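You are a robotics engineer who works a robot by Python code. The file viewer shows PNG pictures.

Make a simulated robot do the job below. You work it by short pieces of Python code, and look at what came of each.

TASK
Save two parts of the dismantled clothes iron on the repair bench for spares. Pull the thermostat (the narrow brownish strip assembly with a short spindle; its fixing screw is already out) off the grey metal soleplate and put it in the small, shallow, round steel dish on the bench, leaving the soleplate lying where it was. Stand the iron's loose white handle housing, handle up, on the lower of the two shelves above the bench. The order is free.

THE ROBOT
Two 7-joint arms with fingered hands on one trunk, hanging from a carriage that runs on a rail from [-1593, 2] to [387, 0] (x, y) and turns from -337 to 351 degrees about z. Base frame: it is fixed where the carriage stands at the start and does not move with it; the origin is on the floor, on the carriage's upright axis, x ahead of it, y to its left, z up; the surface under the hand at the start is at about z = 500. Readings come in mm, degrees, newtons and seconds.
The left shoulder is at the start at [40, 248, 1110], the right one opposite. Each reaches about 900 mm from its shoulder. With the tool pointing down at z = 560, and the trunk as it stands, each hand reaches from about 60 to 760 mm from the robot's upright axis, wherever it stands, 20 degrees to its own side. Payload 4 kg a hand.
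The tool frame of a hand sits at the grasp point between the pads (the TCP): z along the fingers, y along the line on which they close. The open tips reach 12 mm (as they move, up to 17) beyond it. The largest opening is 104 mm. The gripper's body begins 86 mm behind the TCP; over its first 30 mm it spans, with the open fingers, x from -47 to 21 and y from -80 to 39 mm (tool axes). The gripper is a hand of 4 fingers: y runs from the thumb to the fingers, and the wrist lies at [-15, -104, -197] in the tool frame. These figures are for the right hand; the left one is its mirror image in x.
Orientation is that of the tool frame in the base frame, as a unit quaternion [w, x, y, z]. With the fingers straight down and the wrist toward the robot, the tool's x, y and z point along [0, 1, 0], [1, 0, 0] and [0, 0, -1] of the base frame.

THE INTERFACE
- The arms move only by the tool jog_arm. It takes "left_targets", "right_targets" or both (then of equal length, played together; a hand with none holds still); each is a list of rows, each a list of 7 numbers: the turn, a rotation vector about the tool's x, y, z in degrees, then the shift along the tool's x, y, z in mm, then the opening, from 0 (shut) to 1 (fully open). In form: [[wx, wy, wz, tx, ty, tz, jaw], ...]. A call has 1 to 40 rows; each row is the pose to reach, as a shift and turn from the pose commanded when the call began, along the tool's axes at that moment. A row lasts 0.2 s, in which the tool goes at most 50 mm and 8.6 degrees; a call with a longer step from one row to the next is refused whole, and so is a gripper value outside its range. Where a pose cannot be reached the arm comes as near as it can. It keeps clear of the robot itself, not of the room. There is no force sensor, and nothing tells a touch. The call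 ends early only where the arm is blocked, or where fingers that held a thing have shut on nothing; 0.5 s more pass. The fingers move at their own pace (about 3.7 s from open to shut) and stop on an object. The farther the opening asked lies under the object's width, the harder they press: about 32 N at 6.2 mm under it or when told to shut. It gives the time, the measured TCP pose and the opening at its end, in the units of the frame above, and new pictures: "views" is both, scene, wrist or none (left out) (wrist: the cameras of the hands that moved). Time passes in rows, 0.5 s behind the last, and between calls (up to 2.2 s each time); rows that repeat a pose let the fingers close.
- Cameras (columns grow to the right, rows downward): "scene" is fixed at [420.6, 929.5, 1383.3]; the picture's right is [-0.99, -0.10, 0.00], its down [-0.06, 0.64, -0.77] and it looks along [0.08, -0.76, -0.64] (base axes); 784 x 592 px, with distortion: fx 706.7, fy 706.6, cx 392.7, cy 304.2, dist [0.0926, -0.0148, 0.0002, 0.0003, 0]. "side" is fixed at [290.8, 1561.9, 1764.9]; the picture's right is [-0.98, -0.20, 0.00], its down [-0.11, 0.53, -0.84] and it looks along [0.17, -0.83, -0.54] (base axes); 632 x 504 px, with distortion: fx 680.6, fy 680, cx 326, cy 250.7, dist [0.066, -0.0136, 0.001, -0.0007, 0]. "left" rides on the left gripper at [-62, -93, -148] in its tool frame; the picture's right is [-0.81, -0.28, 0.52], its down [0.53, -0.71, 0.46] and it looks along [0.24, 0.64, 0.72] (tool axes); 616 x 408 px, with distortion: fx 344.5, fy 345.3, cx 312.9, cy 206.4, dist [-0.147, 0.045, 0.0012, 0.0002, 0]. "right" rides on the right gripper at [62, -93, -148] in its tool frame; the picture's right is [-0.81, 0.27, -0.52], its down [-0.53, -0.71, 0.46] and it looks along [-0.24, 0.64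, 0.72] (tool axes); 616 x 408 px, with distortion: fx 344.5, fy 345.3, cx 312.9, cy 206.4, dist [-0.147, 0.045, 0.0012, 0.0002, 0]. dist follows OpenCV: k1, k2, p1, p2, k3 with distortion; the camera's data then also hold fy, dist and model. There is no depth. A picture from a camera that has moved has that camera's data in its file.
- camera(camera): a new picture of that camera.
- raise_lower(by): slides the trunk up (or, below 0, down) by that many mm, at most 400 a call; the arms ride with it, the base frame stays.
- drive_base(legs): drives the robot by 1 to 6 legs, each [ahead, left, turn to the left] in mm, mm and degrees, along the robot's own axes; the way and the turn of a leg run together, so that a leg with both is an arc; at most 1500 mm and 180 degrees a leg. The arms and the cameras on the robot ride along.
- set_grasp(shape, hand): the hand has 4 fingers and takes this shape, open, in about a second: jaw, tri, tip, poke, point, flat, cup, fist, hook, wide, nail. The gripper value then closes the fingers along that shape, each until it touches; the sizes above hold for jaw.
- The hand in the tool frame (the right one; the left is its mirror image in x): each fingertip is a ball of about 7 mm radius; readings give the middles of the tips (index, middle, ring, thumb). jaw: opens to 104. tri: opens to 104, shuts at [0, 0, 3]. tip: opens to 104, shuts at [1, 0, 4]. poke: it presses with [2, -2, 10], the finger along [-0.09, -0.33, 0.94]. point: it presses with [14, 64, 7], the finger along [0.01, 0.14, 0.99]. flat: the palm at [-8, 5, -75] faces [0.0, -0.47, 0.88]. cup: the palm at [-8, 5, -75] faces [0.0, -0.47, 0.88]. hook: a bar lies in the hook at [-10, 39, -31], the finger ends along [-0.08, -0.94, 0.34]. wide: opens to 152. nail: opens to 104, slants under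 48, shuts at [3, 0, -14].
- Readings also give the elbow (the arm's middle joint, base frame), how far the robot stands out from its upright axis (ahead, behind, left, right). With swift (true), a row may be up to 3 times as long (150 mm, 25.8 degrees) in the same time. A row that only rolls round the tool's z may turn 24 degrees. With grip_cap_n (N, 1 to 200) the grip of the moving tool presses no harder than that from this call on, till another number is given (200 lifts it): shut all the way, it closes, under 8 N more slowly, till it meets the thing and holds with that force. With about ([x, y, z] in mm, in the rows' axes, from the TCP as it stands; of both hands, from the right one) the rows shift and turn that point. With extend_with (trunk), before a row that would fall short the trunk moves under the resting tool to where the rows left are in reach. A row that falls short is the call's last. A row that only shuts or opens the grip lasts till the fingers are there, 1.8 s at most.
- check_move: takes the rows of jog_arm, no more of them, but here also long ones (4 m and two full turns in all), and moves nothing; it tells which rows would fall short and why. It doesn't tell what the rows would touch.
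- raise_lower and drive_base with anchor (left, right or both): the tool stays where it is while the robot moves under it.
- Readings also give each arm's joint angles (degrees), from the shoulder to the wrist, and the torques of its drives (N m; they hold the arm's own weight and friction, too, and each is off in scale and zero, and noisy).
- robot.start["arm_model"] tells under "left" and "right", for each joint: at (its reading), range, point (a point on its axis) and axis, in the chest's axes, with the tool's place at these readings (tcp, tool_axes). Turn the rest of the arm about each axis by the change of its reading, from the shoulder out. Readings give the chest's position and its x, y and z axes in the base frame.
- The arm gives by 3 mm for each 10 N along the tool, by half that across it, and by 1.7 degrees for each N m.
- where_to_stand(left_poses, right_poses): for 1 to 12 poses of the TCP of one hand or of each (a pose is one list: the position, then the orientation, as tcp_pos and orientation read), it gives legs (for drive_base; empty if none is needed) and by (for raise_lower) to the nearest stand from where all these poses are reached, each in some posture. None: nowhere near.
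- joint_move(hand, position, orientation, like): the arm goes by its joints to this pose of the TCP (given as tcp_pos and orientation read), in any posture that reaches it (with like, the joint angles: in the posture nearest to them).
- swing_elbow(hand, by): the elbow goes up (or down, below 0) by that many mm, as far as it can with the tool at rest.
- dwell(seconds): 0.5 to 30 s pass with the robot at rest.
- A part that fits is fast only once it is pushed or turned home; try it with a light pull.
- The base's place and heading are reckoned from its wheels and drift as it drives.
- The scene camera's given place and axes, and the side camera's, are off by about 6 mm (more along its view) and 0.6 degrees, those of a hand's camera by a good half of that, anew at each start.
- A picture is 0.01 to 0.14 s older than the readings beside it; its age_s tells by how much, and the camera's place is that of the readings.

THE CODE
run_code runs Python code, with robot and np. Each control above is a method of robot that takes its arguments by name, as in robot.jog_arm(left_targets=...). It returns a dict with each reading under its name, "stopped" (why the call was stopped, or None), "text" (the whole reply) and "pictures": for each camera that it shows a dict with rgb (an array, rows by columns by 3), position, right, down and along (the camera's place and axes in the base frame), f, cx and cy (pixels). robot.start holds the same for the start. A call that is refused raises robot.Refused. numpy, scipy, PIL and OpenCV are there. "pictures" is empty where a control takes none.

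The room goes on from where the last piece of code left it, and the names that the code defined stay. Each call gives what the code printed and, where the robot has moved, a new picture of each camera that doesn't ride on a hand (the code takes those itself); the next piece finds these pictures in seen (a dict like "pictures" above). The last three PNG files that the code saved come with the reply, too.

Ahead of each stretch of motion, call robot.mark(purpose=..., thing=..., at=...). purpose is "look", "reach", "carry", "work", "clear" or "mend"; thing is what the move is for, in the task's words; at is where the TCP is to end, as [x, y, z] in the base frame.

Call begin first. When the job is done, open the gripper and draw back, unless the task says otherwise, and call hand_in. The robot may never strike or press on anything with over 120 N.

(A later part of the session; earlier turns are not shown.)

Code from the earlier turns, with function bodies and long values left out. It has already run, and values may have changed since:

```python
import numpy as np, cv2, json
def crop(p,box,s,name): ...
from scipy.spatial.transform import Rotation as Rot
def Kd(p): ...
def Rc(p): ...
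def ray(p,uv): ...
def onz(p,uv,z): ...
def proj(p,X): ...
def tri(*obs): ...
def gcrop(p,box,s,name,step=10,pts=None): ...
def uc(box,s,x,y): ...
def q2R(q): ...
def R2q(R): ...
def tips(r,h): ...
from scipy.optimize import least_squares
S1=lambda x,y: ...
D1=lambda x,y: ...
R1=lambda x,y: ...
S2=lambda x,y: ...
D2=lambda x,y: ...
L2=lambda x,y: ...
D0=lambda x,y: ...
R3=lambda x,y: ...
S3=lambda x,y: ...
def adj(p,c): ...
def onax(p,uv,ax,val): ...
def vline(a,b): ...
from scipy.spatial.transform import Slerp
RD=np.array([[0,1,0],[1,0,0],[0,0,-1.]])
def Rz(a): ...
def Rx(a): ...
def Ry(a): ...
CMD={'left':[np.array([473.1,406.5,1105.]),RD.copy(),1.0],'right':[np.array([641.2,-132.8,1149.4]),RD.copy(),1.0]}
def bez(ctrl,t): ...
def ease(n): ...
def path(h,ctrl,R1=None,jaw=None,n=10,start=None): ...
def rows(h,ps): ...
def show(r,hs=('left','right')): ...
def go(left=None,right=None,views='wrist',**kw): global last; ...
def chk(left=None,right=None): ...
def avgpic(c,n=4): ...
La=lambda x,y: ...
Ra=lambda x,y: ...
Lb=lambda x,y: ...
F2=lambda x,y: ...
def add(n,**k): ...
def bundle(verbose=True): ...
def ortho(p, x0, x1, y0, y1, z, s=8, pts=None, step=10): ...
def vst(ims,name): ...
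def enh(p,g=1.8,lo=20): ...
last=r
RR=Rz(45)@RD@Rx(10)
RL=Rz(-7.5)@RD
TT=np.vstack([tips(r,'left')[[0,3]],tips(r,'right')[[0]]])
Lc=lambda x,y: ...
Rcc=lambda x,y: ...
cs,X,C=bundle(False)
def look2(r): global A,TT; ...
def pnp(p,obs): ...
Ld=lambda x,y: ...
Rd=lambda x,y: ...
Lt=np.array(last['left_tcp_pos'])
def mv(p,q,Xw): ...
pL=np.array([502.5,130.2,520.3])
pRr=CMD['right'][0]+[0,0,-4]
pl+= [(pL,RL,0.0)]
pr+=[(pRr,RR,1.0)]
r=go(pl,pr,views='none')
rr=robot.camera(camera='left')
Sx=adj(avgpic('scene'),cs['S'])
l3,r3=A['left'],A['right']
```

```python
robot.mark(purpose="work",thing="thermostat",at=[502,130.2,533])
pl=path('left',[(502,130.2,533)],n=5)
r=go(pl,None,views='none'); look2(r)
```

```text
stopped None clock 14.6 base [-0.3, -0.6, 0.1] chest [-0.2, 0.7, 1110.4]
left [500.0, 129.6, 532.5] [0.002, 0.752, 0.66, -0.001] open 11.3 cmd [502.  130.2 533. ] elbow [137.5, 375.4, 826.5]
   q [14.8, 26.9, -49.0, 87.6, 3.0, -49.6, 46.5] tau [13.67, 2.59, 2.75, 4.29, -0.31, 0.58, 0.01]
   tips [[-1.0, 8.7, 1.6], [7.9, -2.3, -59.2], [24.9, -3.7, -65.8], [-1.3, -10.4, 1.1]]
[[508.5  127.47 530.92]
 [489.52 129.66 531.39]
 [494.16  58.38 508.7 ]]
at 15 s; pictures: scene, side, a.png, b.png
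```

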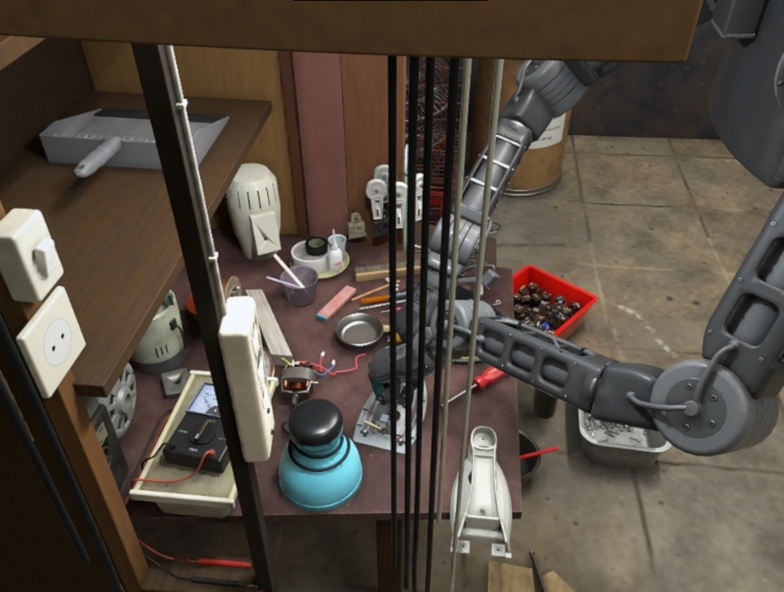

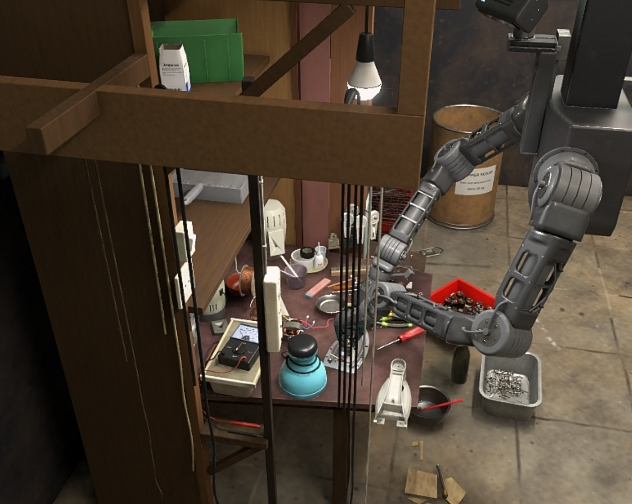

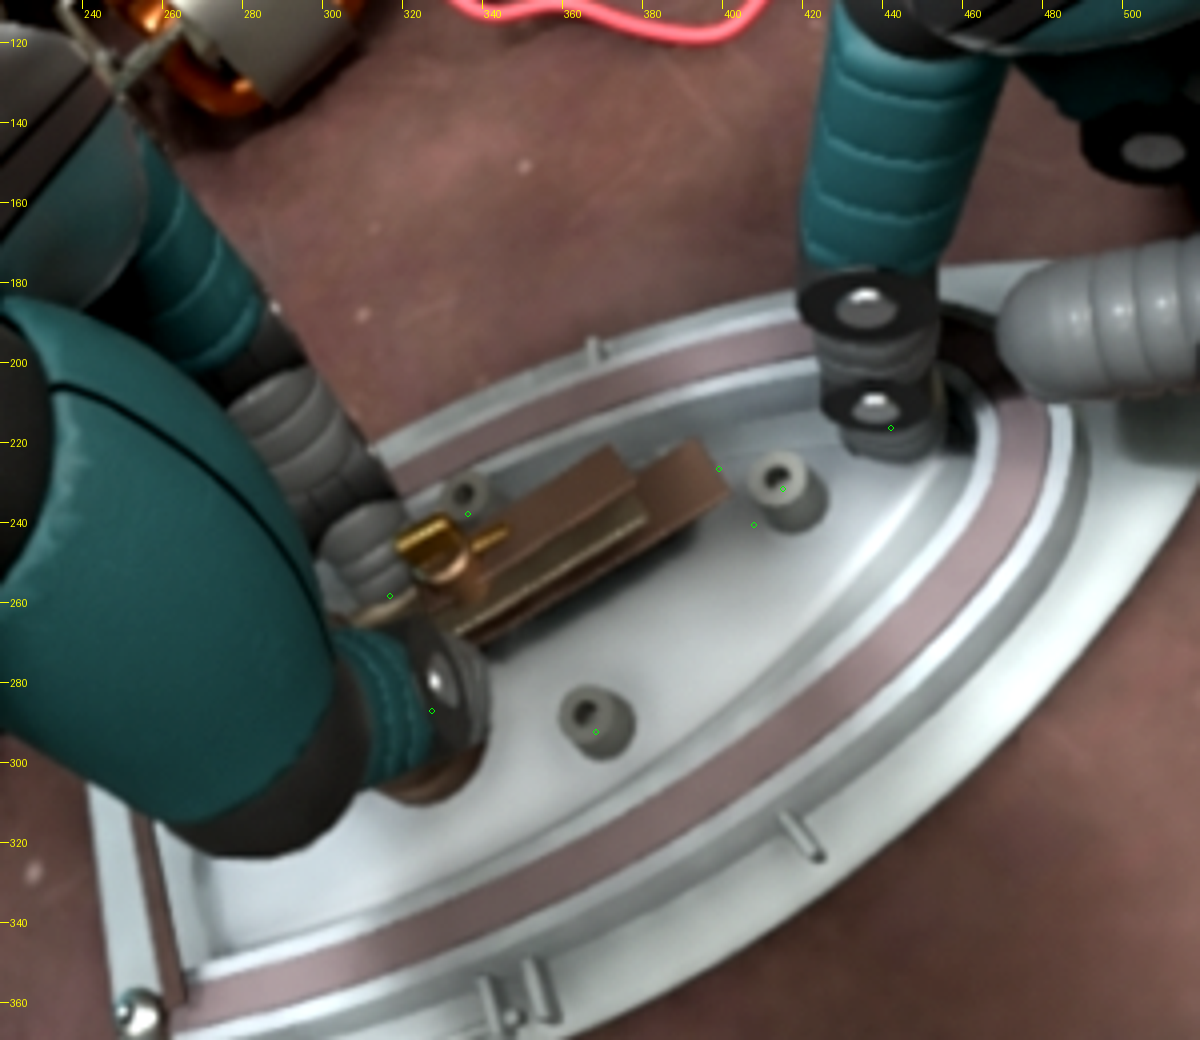

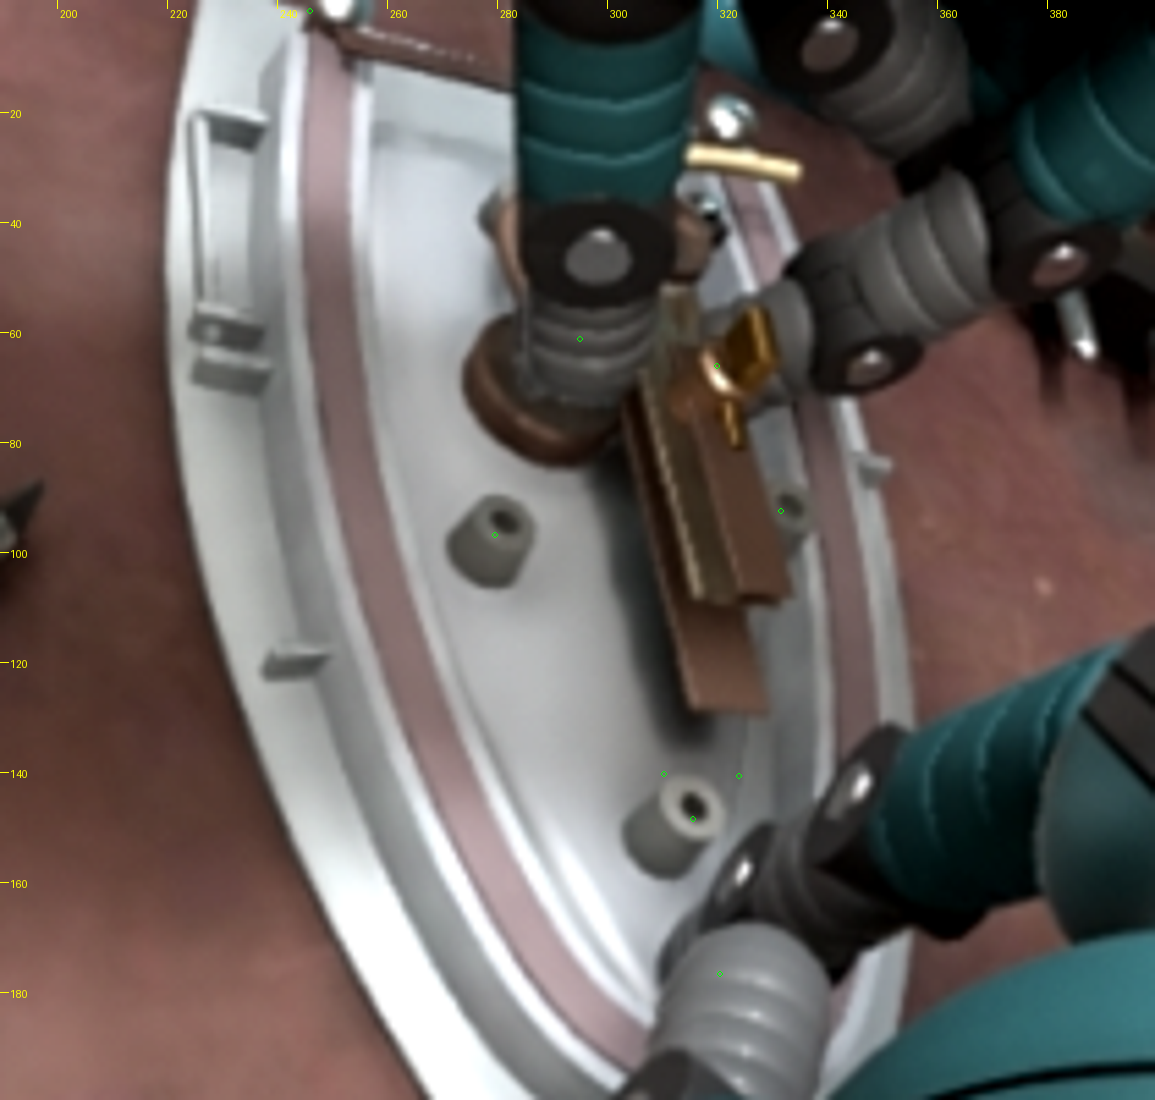

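```python
l3,r3=A['left'],A['right']
Lt=np.array(last['left_tcp_pos']); RLm=q2R(last['left_orientation'])
for n,a,b in [('post2',(585,711),(505,521)),('post3',(777,477),(692,806)),('lowc1',(697,436),(768,715)),('lowc2',(730,490),(692,710)),('upc1',(611,442),(794,598)),('midc',(647,518),(697,599)),('sptop1',(395,542),(760,308))]:
    x,e=tri((l3,Ld(*a)),(r3,Rd(*b))); print(n,x,e,x-X[n],'tool',RLm.T@(x-Lt))
def circ(c,rad,n=36): 
    t=np.linspace(0,2*np.pi,n,endpoint=False); return np.c_[c[0]+rad*np.cos(t),c[1]+rad*np.sin(t),np.full(n,c[2])]
pp=np.vstack([circ([585.4,-52.2,519],44),circ([585.4,-52.2,503],32)])
gcrop(C['L1'],(440,65,570,170),6,'a.png',pts=pp); gcrop(C['S'],(325,300,395,360),10,'b.png',pts=pp); gcrop(C['R'],(55,340,130,408),9,'c.png',pts=pp)
def handpts(h,p,R):
    sx=1 if h=='right' else -1
    q=[(62,-93,-148),(-15,-104,-197),(-15,-70,-155)]+[(x,y,z) for x in(-47,-10,24) for y,z in((65,-50),(65,0),(0,0),(-40,-60),(-60,-110),(20,-110))]
    q=np.array(q,float)*[sx,1,1]; return p+q@R.T
RL2=Rz(-25)@RD
pD=np.array([585.4,-52.2,0])-RL2@np.array([-17,-1.5,0]); pD[2]=548; print(pD)
pl=path('left',[(502,130,600),(575,40,610),pD+[0,0,45],pD],RL2,n=14)
pr=path('right',[CMD['right'][0]+[0,0,80],(380,-110,660),(290,-180,700)],Rz(25)@RD,n=11); pr+= [pr[-1]]*3
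print([round(np.linalg.norm(handpts('left',*a[:2])[:,None]-handpts('right',*b[:2])[None],axis=2).min()) for a,b in zip(pl,pr)])
print(np.array([p[0] for p in pr[:4]]))
chk(pl+[(pD-[0,0,33],RL2,0)],pr+pr[-1:]);
```

```text
post2 [483.3 115.5 515.6] [1.0, 1.0] [ 0.71 -0.55  3.54] tool [-16.08 -14.76  16.94]
post3 [493.2  75.6 517.3] [1.0, 1.0] [-0.82 -0.    3.09] tool [-54.36   0.24  15.43]
lowc1 [499.2  80.7 528.3] [1.0, 1.0] [-3.65 -0.03 14.27] tool [-48.57   5.54   4.41]
lowc2 [489.5  81.8 528.2] [1.2, 1.2] [-2.93  0.01 14.27] tool [-48.74  -4.22   4.49]
upc1 [500.5  89.8 537.7] [0.9, 0.9] [-3.66 -0.89 15.77] tool [-39.42   5.67  -5.03]
midc [490.4  92.  534.2] [0.9, 0.9] [-2.77 -0.81 15.11] tool [-38.53  -4.64  -1.55]
sptop1 [498.8 117.7 551.6] [0.9, 0.9] [-3.52 -2.22 17.06] tool [-12.03   0.39 -19.05]
[593.94 -37.43 548.  ]
[43, 50, 60, 70, 78, 85, 95, 116, 143, 161, 167, 164, 164, 164]
[[456.64   2.94 521.88]
 [453.32  -1.82 543.35]
 [441.98 -17.5  573.87]
 [425.34 -39.42 600.54]]
right hand would fall short: row 8, 9, 10, 11, 12, 13, 14, 15 (row 8: joint 5 at its end (1 is at the shoulder); short by 4.0 mm and 1.0 degrees; another posture of the arm reaches the last pose; with extend_with the robot looks for a place from which the rows are in reach)
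left fingertips at the last pose, as now bent (base frame): [[602.0, -42.0, 513.0], [596.0, -29.0, 574.0], [601.0, -13.0, 581.0], [585.0, -34.0, 514.0]]
right fingertips at the last pose, as now bent (base frame): [[341.0, -141.0, 698.0], [289.0, -192.0, 757.0], [293.0, -206.0, 762.0], [312.0, -150.0, 726.0]]
at 15 s; pictures: scene, side, a.png, b.png, c.png
```

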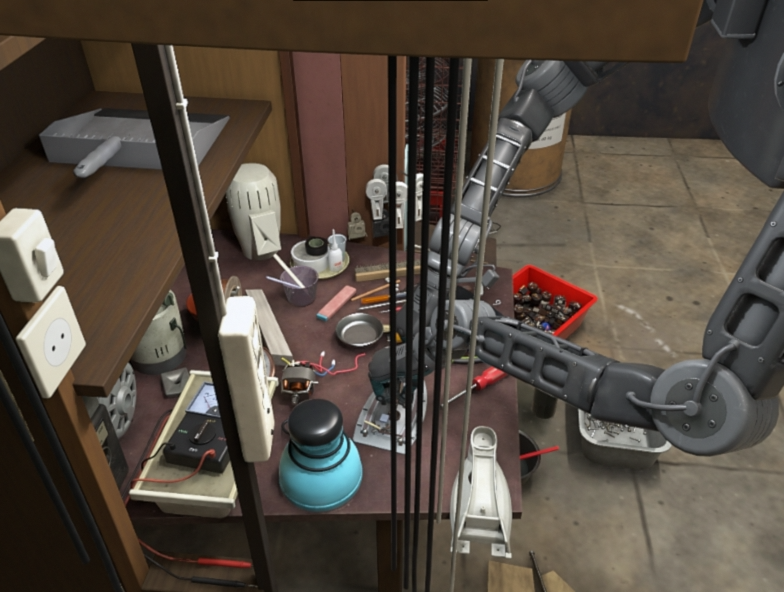

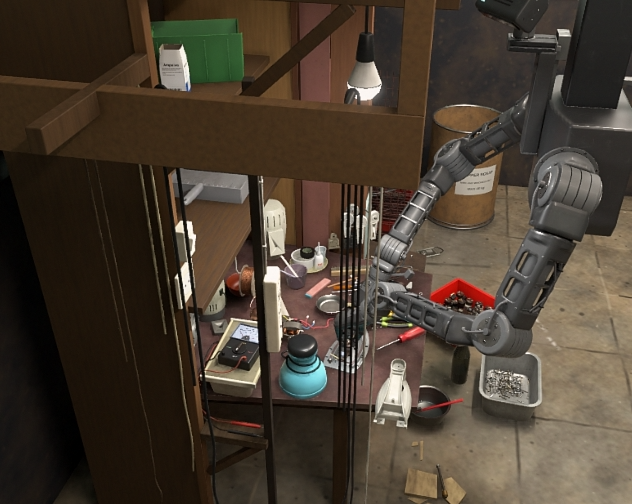

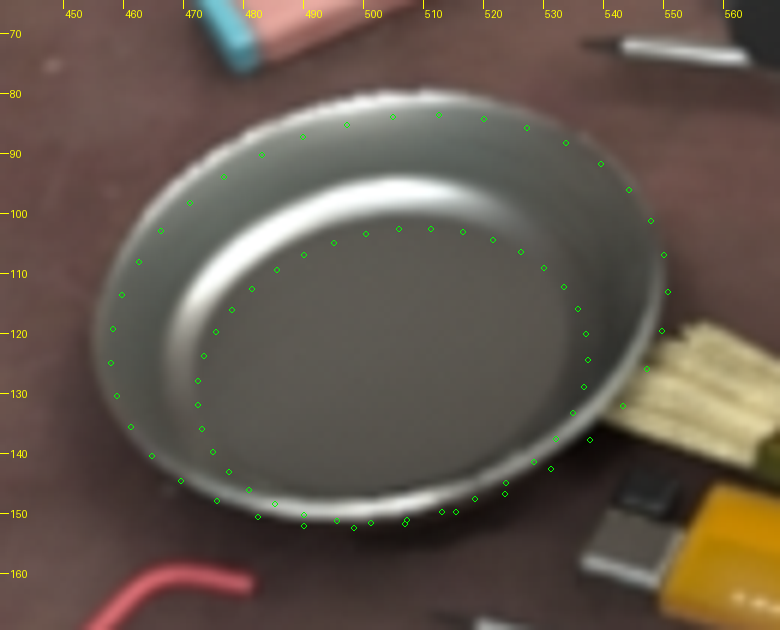

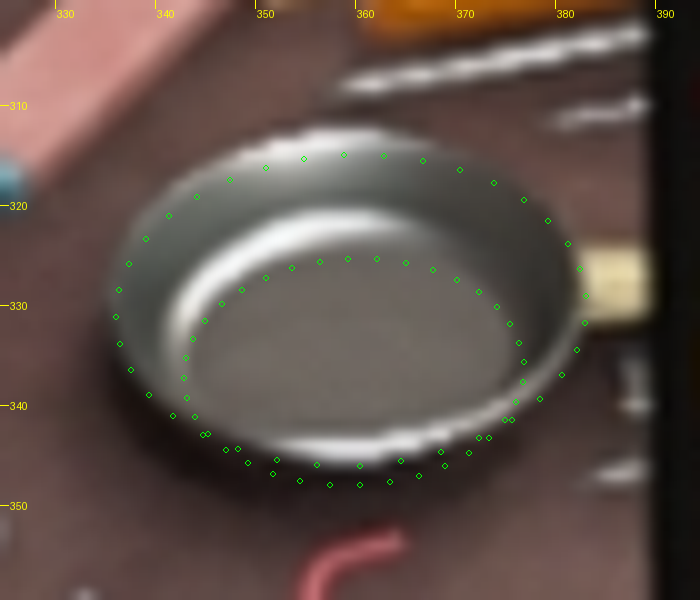

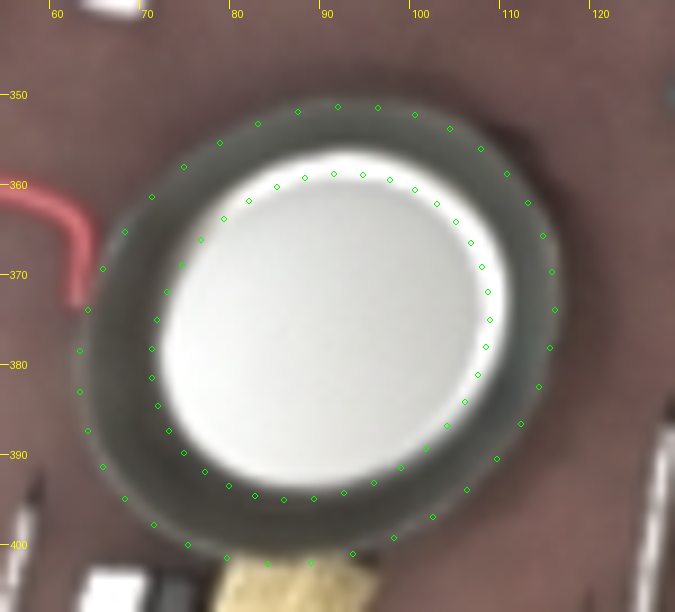

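```python
pD=np.array([586,-52.7,0])-RL2@np.array([-15,-1,0]); pD[2]=546; print(pD)
pl=path('left',[(502,130,600),(575,40,610),pD+[0,0,45],pD],RL2,n=14)
for end,Rr in [((300,-170,700),RR),((330,-190,740),Rz(35)@RD),((300,-200,760),Rz(45)@RD@Rx(10)),((330,-200,720),Rz(20)@RD@Rx(10))]:
    pr=path('right',[CMD['right'][0]+[0,0,80],(380,-110,660),end],Rr,n=11); pr+= [pr[-1]]*3
    print(end); chk(pl,pr)
```

```text
[593.25 -39.53 546.  ]
(300, -170, 700)
every row is in reach
left fingertips at the last pose, as now bent (base frame): [[601.0, -44.0, 544.0], [595.0, -31.0, 605.0], [600.0, -15.0, 612.0], [584.0, -36.0, 545.0]]
right fingertips at the last pose, as now bent (base frame): [[334.0, -117.0, 688.0], [310.0, -174.0, 758.0], [319.0, -186.0, 763.0], [313.0, -132.0, 720.0]]
(330, -190, 740)
every row is in reach
left fingertips at the last pose, as now bent (base frame): [[601.0, -44.0, 544.0], [595.0, -31.0, 605.0], [600.0, -15.0, 612.0], [584.0, -36.0, 545.0]]
right fingertips at the last pose, as now bent (base frame): [[374.0, -143.0, 738.0], [331.0, -202.0, 797.0], [337.0, -216.0, 802.0], [346.0, -157.0, 766.0]]
(300, -200, 760)
right hand would fall short: row 11, 12, 13, 14 (row 11: joint 4 at its end (1 is at the shoulder); short by 8.0 mm and 0.0 degrees; the last pose is in reach with the trunk moved by 50.0 mm; with extend_with the robot looks for a place from which the rows are in reach)
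left fingertips at the last pose, as now bent (base frame): [[601.0, -44.0, 544.0], [595.0, -31.0, 605.0], [600.0, -15.0, 612.0], [584.0, -36.0, 545.0]]
right fingertips at the last pose, as now bent (base frame): [[334.0, -147.0, 747.0], [310.0, -204.0, 818.0], [319.0, -216.0, 823.0], [313.0, -162.0, 780.0]]
(330, -200, 720)
every row is in reach
left fingertips at the last pose, as now bent (base frame): [[601.0, -44.0, 544.0], [595.0, -31.0, 605.0], [600.0, -15.0, 612.0], [584.0, -36.0, 545.0]]
right fingertips at the last pose, as now bent (base frame): [[384.0, -166.0, 708.0], [337.0, -208.0, 778.0], [341.0, -223.0, 783.0], [358.0, -171.0, 740.0]]
at 15 s; pictures: scene, side
```

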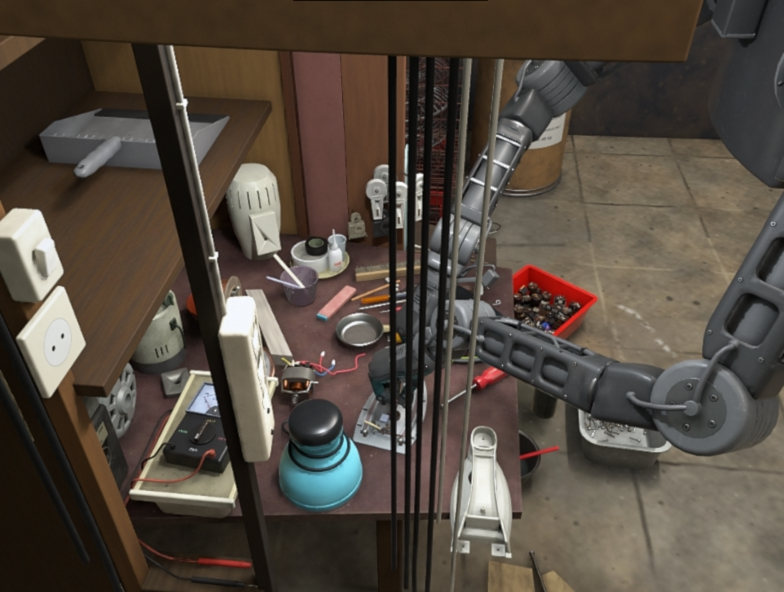

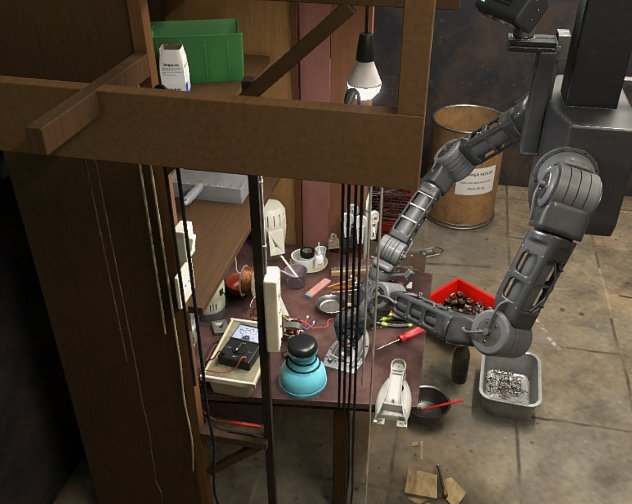

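```python
p0=CMD['right'][0]
pr=[(p0+[0,0,8],RR,1.),(p0+[0,0,26],RR,1.)]
B=bez([p0+[0,0,26],p0+[0,0,90],(390,-120,670),(330,-200,720)],np.array([.14,.28,.41,.54,.66,.78,.89,.97,1]))
Rs=Slerp([0,1],Rot.from_matrix([RR,Rz(20)@RD@Rx(10)]))(np.linspace(0,1,10)[1:]).as_matrix()
pr+=[(b,R,1.) for b,R in zip(B,Rs)]; pr+=[pr[-1]]*3
print(np.linalg.norm(np.diff([p[0] for p in pr],axis=0),axis=1))
print([round(np.linalg.norm(handpts('left',*a[:2])[:,None]-handpts('right',*b[:2])[None],axis=2).min()) for a,b in zip(pl,pr)])
c=chk(pl,pr)
if 'every row' in c['text']:
    robot.mark(purpose="carry",thing="thermostat",at=[float(v) for v in pD])
    r=go(pl,pr,views='none')
    A={'left':adj(avgpic('left'),cs['L']),'right':adj(avgpic('right'),cs['R'])}
    pp=np.vstack([circ([586,-52.7,524],44.5),circ([586,-52.7,503],31)])
    gcrop(enh(A['left'],1.4),(220,130,520,390),4,"a.png",step=20,pts=pp)
    gcrop(enh(A['right'],1.2),(100,0,400,220),4,"b.png",step=20,pts=pp)
```

```text
[18.   28.07 34.33 38.3  43.32 42.9  44.06 39.96 28.04 10.17  0.    0.    0.  ]
[42, 46, 46, 51, 61, 73, 81, 97, 120, 138, 143, 142, 142, 142]
every row is in reach
left fingertips at the last pose, as now bent (base frame): [[601.0, -44.0, 544.0], [595.0, -31.0, 605.0], [600.0, -15.0, 612.0], [584.0, -36.0, 545.0]]
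right fingertips at the last pose, as now bent (base frame): [[384.0, -166.0, 708.0], [337.0, -208.0, 778.0], [341.0, -223.0, 783.0], [358.0, -171.0, 740.0]]
stopped None clock 17.9 base [-0.3, -0.6, 0.1] chest [-0.3, 1.2, 1110.2]
left [593.5, -40.2, 547.4] [-0.002, 0.844, 0.537, 0.002] open 11.3 cmd [593.25 -39.53 546.  ] elbow [245.1, 229.9, 859.3]
   q [36.4, 1.0, -56.9, 51.5, 15.6, -40.5, 25.6] tau [20.18, -6.2, 2.17, 4.44, -0.29, 0.74, 0.05]
   tips [[-1.0, 8.7, 1.6], [7.9, -2.3, -59.2], [24.9, -3.7, -65.8], [-1.3, -10.4, 1.1]]
right [334.7, -199.3, 718.1] [-0.048, 0.572, 0.816, -0.072] open 95.9 cmd [ 330. -200.  720.] elbow [136.5, -546.8, 1024.0]
   q [46.7, 72.0, -84.0, 139.1, -149.4, 61.9, -121.3] tau [4.61, 8.32, 4.08, 4.79, -0.72, -0.27, -0.21]
   tips [[14.0, 62.2, -0.3], [-9.8, -7.8, -58.0], [-24.8, -10.2, -63.6], [18.4, 30.5, -26.6]]
at 18 s; pictures: scene, side, a.png, b.png
```

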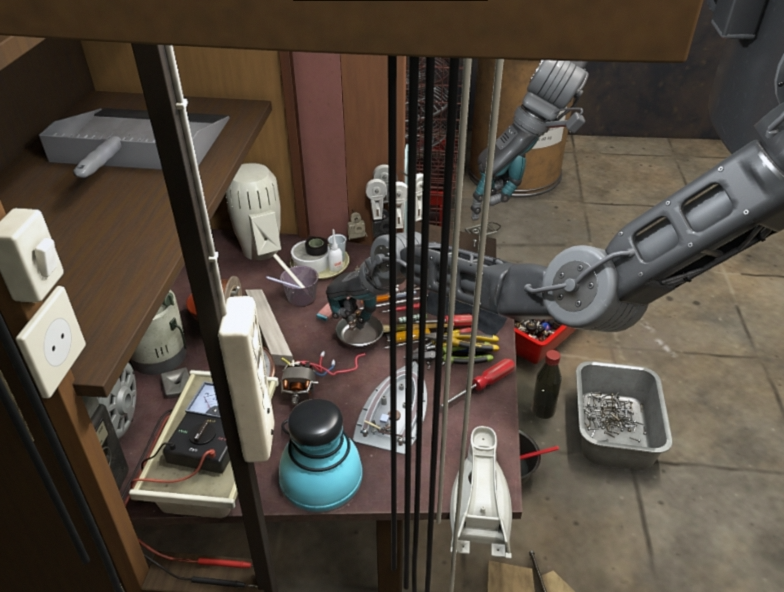

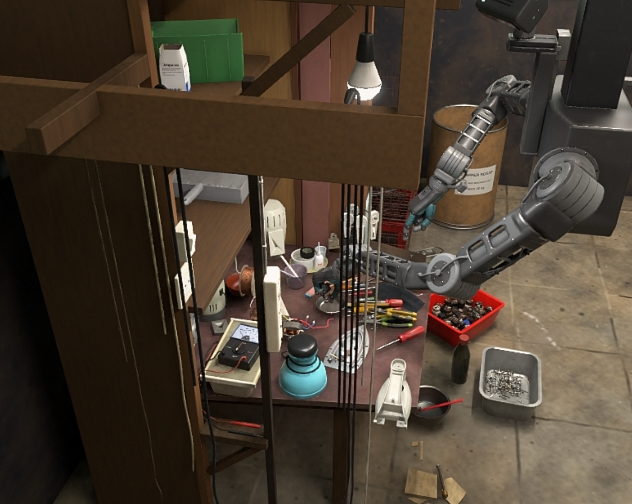

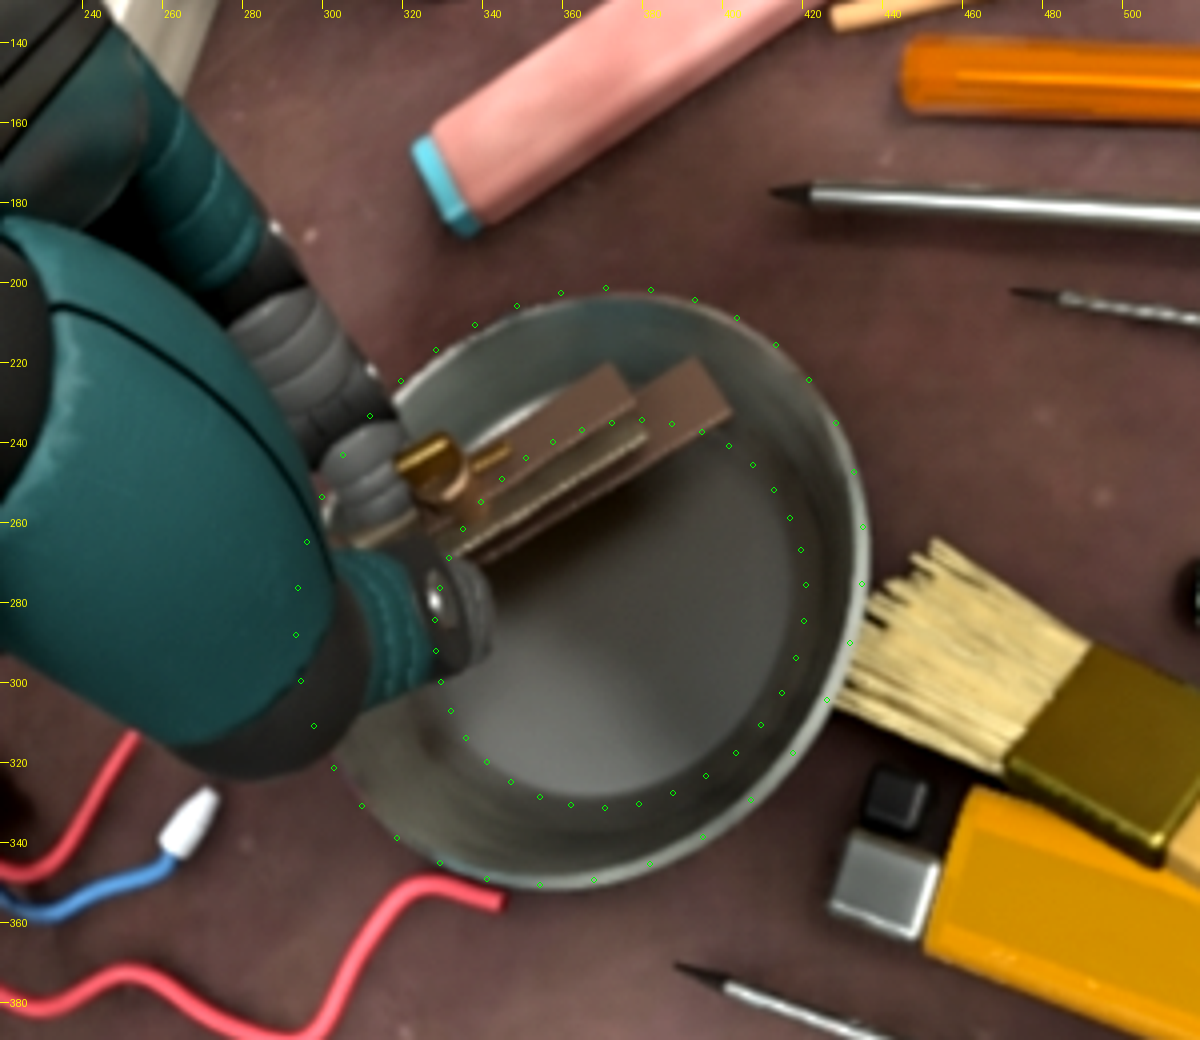

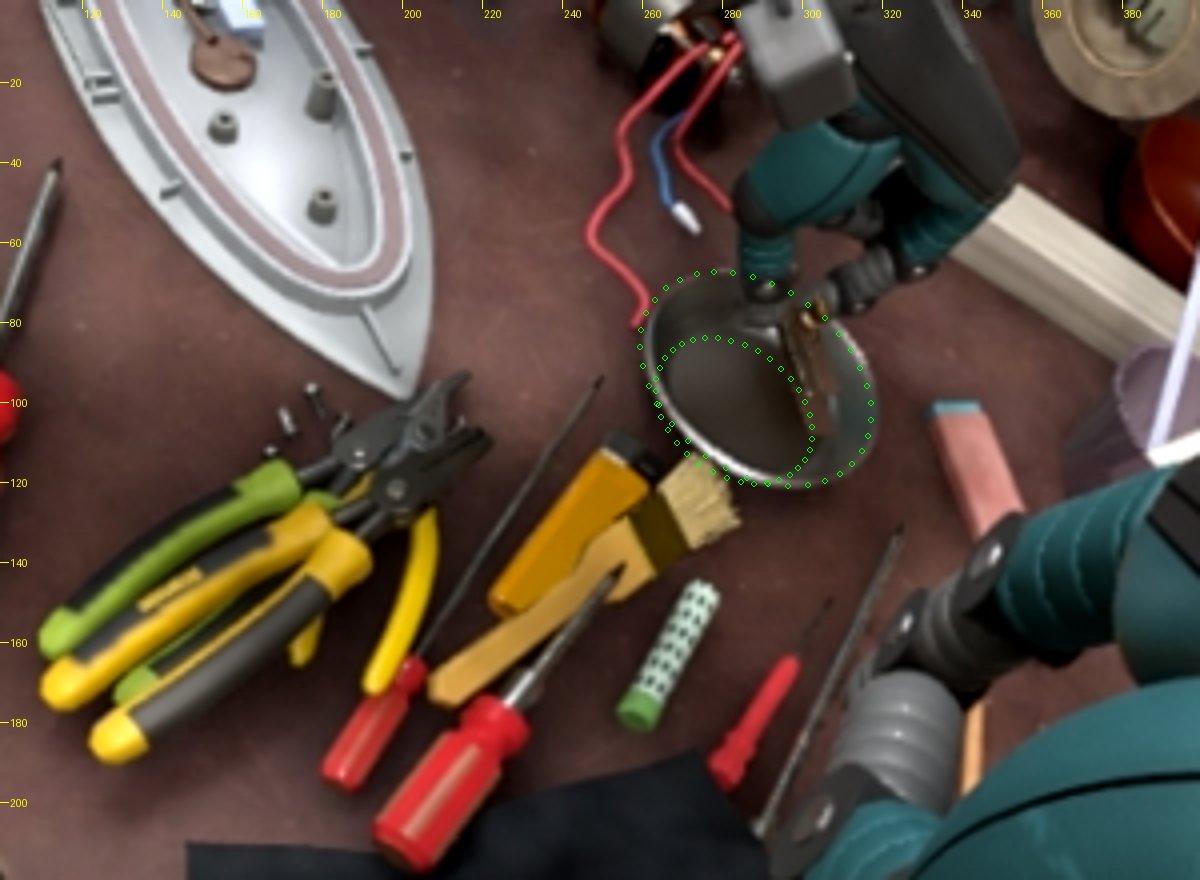

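```python
pE=np.array([592.8,-40,515.0])
robot.mark(purpose="carry",thing="thermostat",at=[float(v) for v in pE])
r=go(path('left',[pE],n=6),None,views='none')
def lookd():
    global A
    A={'left':adj(avgpic('left'),cs['L']),'right':adj(avgpic('right'),cs['R'])}
    gcrop(enh(A['left'],1.6),(220,110,520,370),4,"a.png",step=20,pts=pp)
    gcrop(enh(A['right'],1.6),(230,30,360,150),8,"b.png",step=20,pts=pp)
lookd()
```

```text
stopped None clock 19.4 base [-0.3, -0.6, 0.1] chest [-0.1, 1.4, 1110.1]
left [594.8, -39.4, 517.3] [0.0, 0.843, 0.537, 0.003] open 11.4 cmd [592.8 -40.  515. ] elbow [255.1, 212.5, 865.9]
   q [39.0, -1.4, -62.6, 42.0, 18.3, -33.4, 28.1] tau [17.18, -3.26, 1.32, 2.75, -0.18, 0.14, -0.01]
   tips [[-1.0, 8.7, 1.6], [7.9, -2.3, -59.2], [24.9, -3.7, -65.8], [3.5, -10.1, 0.9]]
at 19 s; pictures: scene, side, a.png, b.png
```

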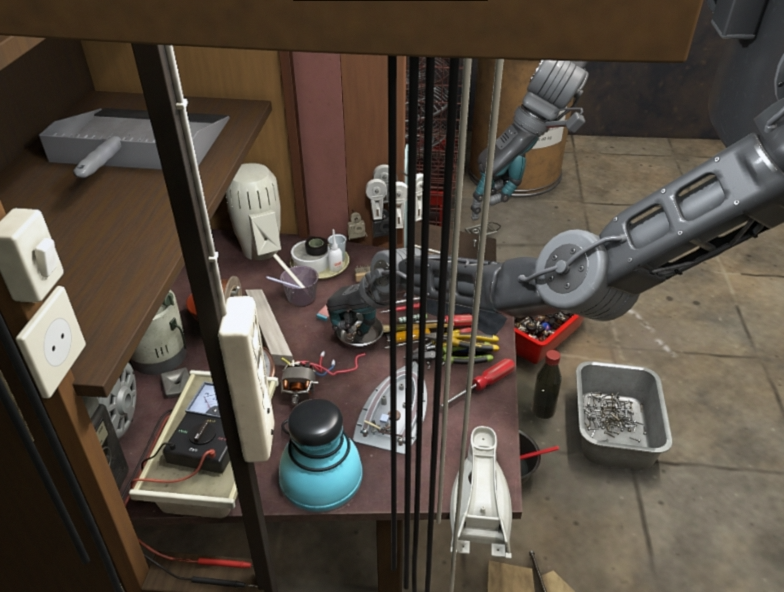

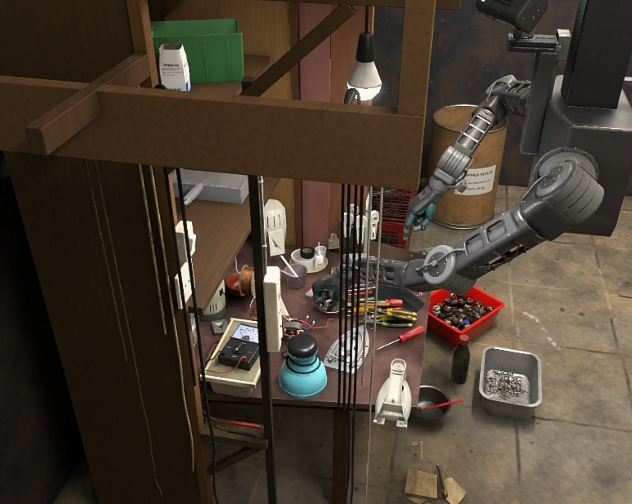

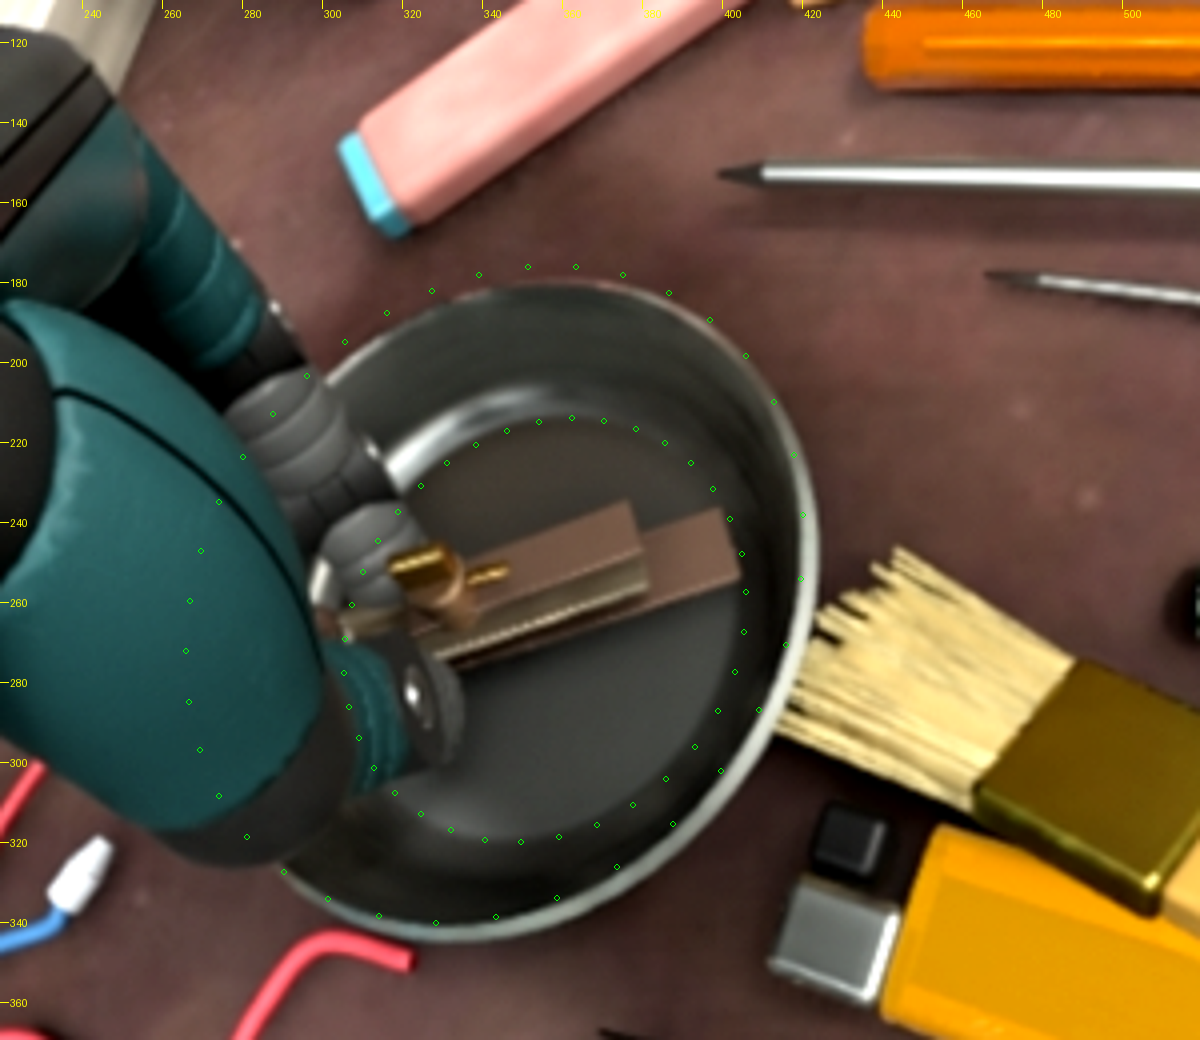

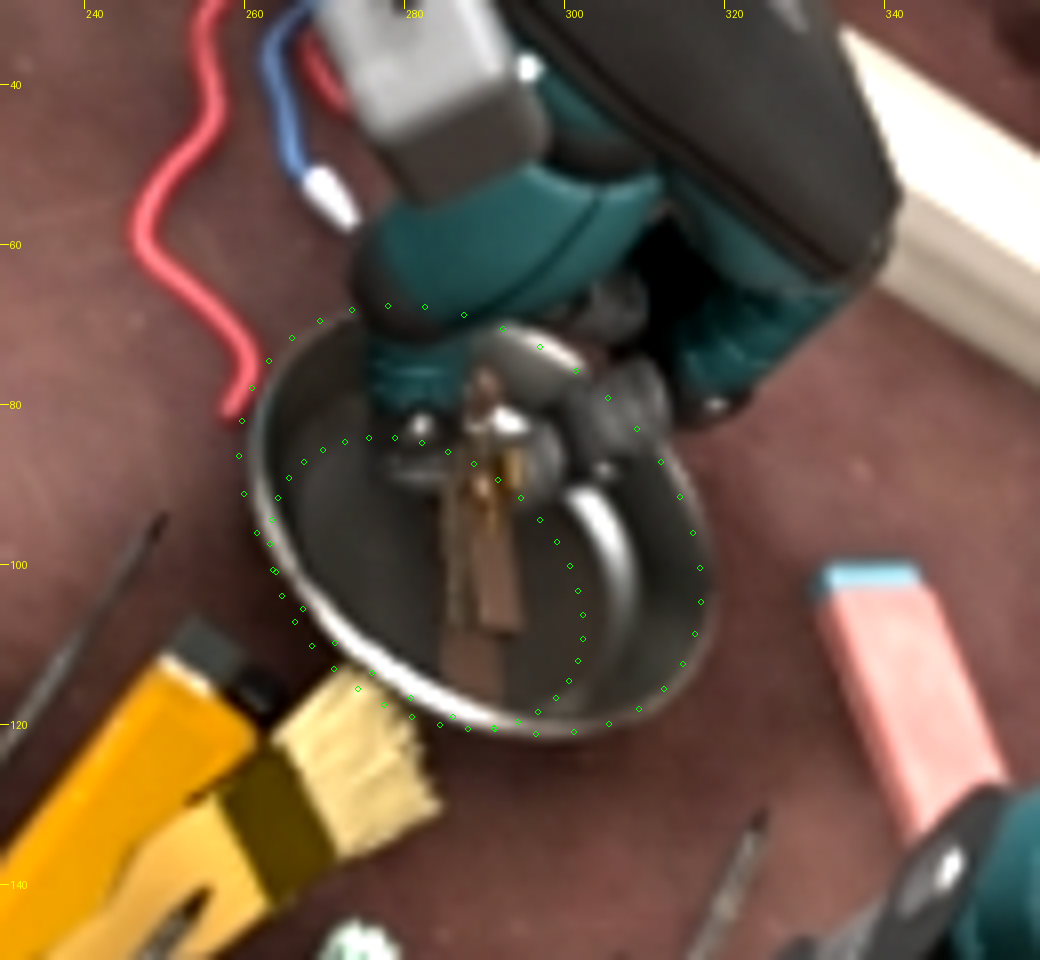

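```python
robot.mark(purpose="clear",thing="thermostat",at=[592,-38,575])
pl=[(pE,RL2,0.23)]+path('left',[pE+[0,0,35],(592,-38,575)],jaw=0.25,n=6,start=(pE,RL2,0.23))
r=go(pl,None,views='none')
A={'left':adj(avgpic('left'),cs['L']),'right':adj(avgpic('right'),cs['R'])}
gcrop(enh(A['left'],1.6),(260,170,520,400),4,"a.png",step=20,pts=pp)
gcrop(enh(A['right'],1.6),(230,30,360,150),8,"b.png",step=20,pts=pp)
```

```text
stopped None clock 22.3 base [-0.3, -0.6, 0.1] chest [-0.5, 1.2, 1109.9]
left [592.0, -38.6, 574.0] [-0.001, 0.844, 0.537, 0.002] open 24.6 cmd [592. -38. 575.] elbow [253.3, 249.4, 864.6]
   q [38.3, 4.9, -60.9, 59.0, 18.1, -45.1, 29.4] tau [21.43, -5.72, 2.83, 4.15, -0.28, 0.71, 0.06]
   tips [[-0.5, 18.5, 3.1], [9.7, -4.0, -47.6], [25.3, -7.1, -54.7], [-0.9, -20.5, 3.8]]
at 22 s; pictures: scene, side, a.png, b.png
```

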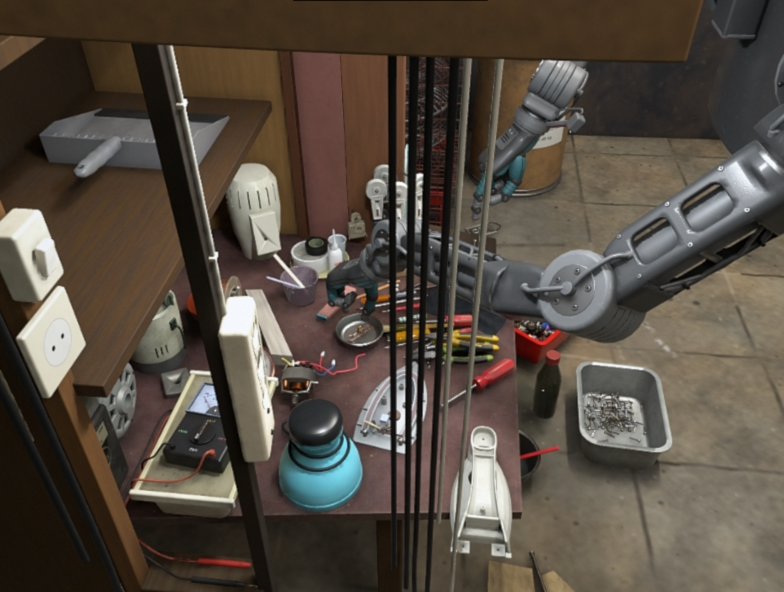

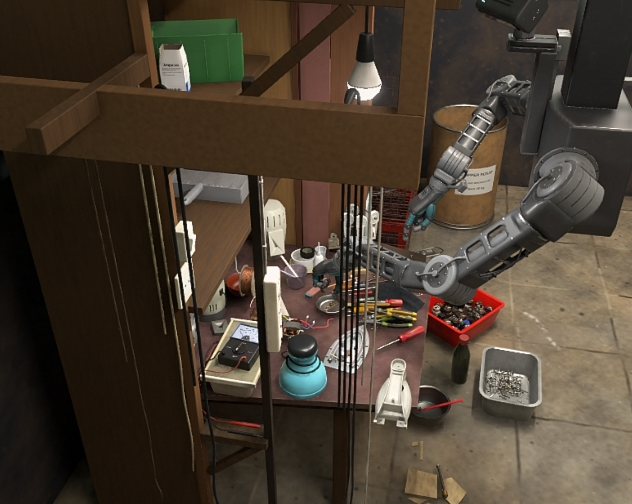

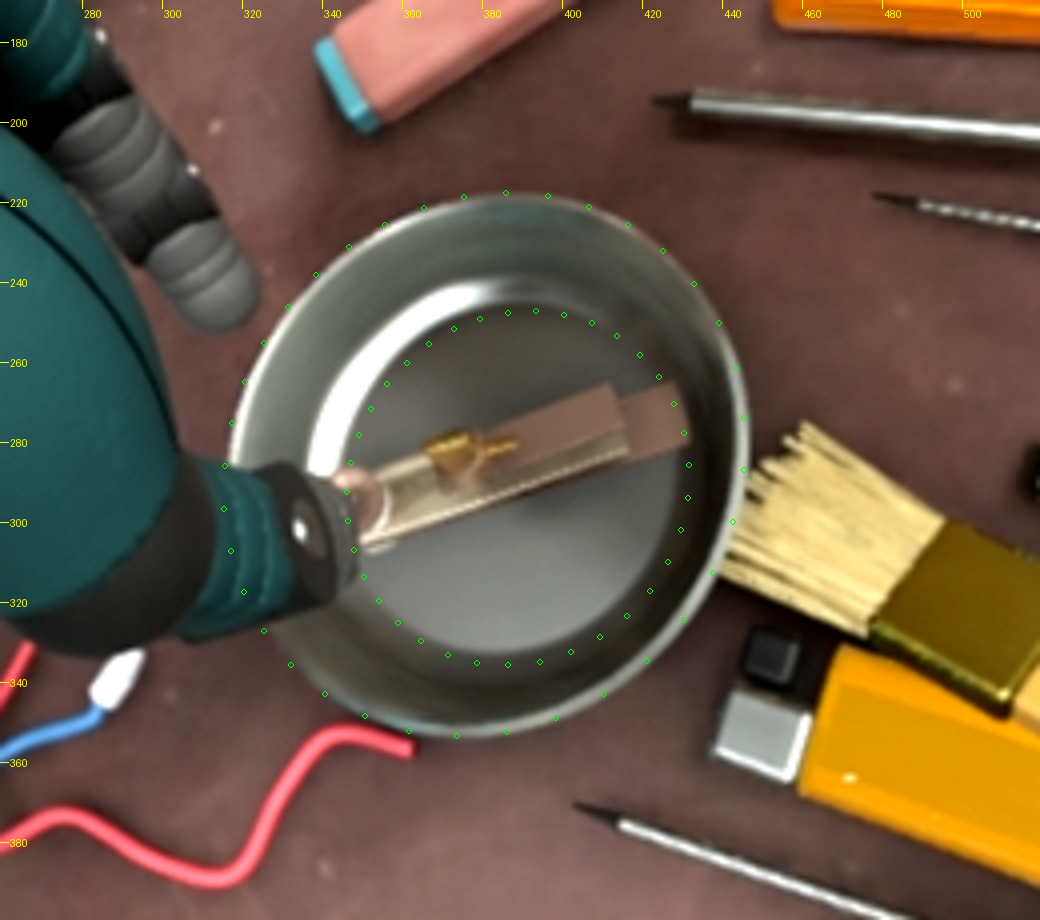

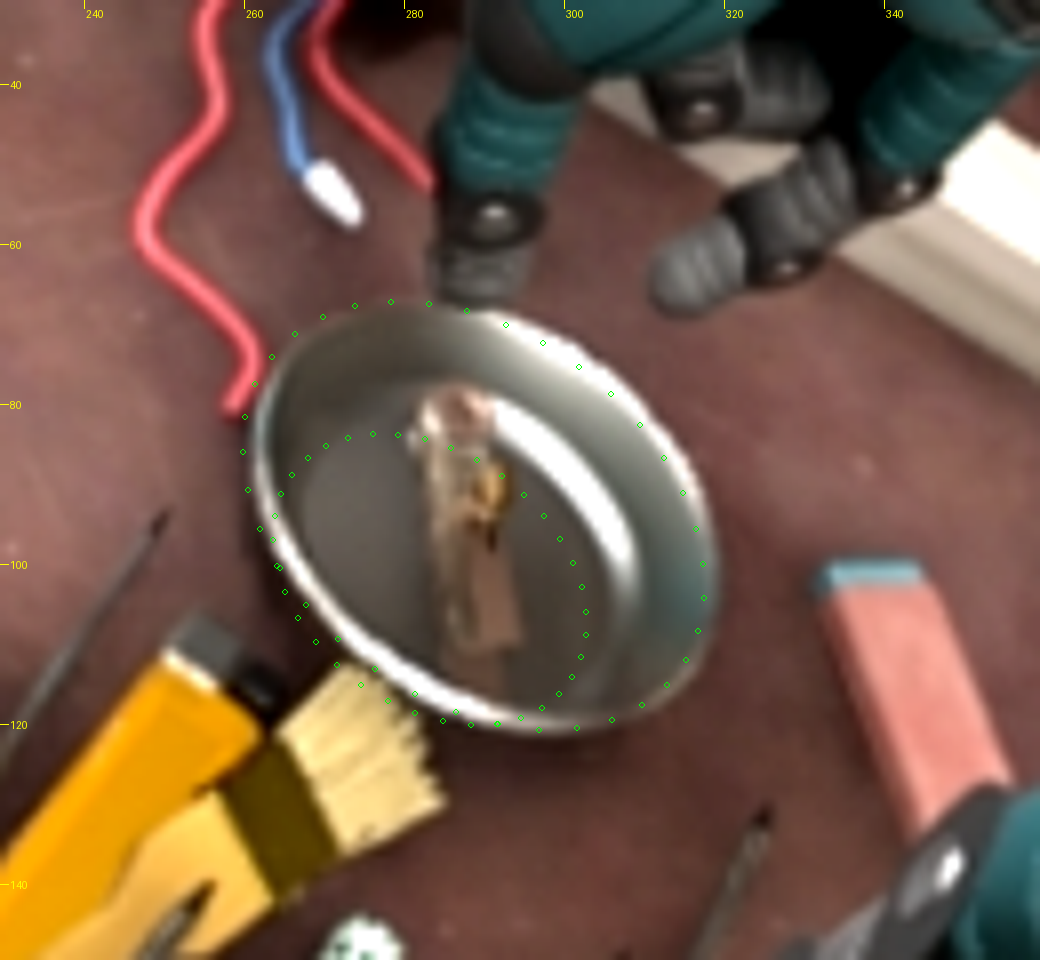

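```python
pl=path('left',[(570,0,650),(370,230,680),(355,275,635)],RD,jaw=1.0,n=13)
c=chk(pl+[(np.array([358,283,547.]),RD,0.6)])
if 'every row' in c['text']:
    robot.mark(purpose="reach",thing="white handle housing",at=[355,275,635])
    r=go(pl,None,views='none')
    r=robot.set_grasp(shape="jaw",hand="left"); show(r,['left']); last=r
    H1=avgpic('left'); h1=adj(H1,cs['L'])
    gcrop(h1,(200,130,616,408),3,"a.png",step=20,pts=[X[n] for n in X if n[0]=='h'])
```

```text
every row is in reach
left fingertips at the last pose, as now bent (base frame): [[377.0, 283.0, 543.0], [354.0, 292.0, 594.0], [351.0, 308.0, 602.0], [337.0, 283.0, 544.0]]
stopped None clock 25.3 base [-0.3, -0.6, 0.1] chest [-0.5, 1.3, 1110.2]
left [356.5, 274.0, 633.8] [0.001, 0.707, 0.707, -0.002] open 99.4 cmd [355. 275. 635.] elbow [51.2, 542.0, 969.6]
   q [-5.1, 68.9, -43.9, 128.2, 2.6, -53.6, 73.6] tau [6.97, 13.03, 3.39, 3.34, -0.33, 0.23, -0.02]
   tips [[-0.3, 57.0, 2.7], [9.7, -4.0, -47.6], [25.3, -7.1, -54.7], [-0.3, -59.8, 1.6]]
stopped None clock 26.2 base [-0.3, -0.6, 0.1] chest [-0.5, 1.2, 1110.2]
left [356.5, 273.7, 633.7] [0.001, 0.707, 0.707, -0.002] open 96.3 cmd [355. 275. 635.] elbow [51.2, 542.0, 969.6]
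   q [-5.0, 68.8, -43.9, 128.2, 2.7, -53.7, 73.5] tau [6.92, 12.88, 3.47, 3.59, -0.51, 0.32, 0.01]
   tips [[-6.2, 58.2, 3.5], [11.4, 52.7, 4.7], [27.4, 54.2, 1.6], [-0.3, -59.8, 1.6]]
at 26 s; pictures: scene, side, a.png
```

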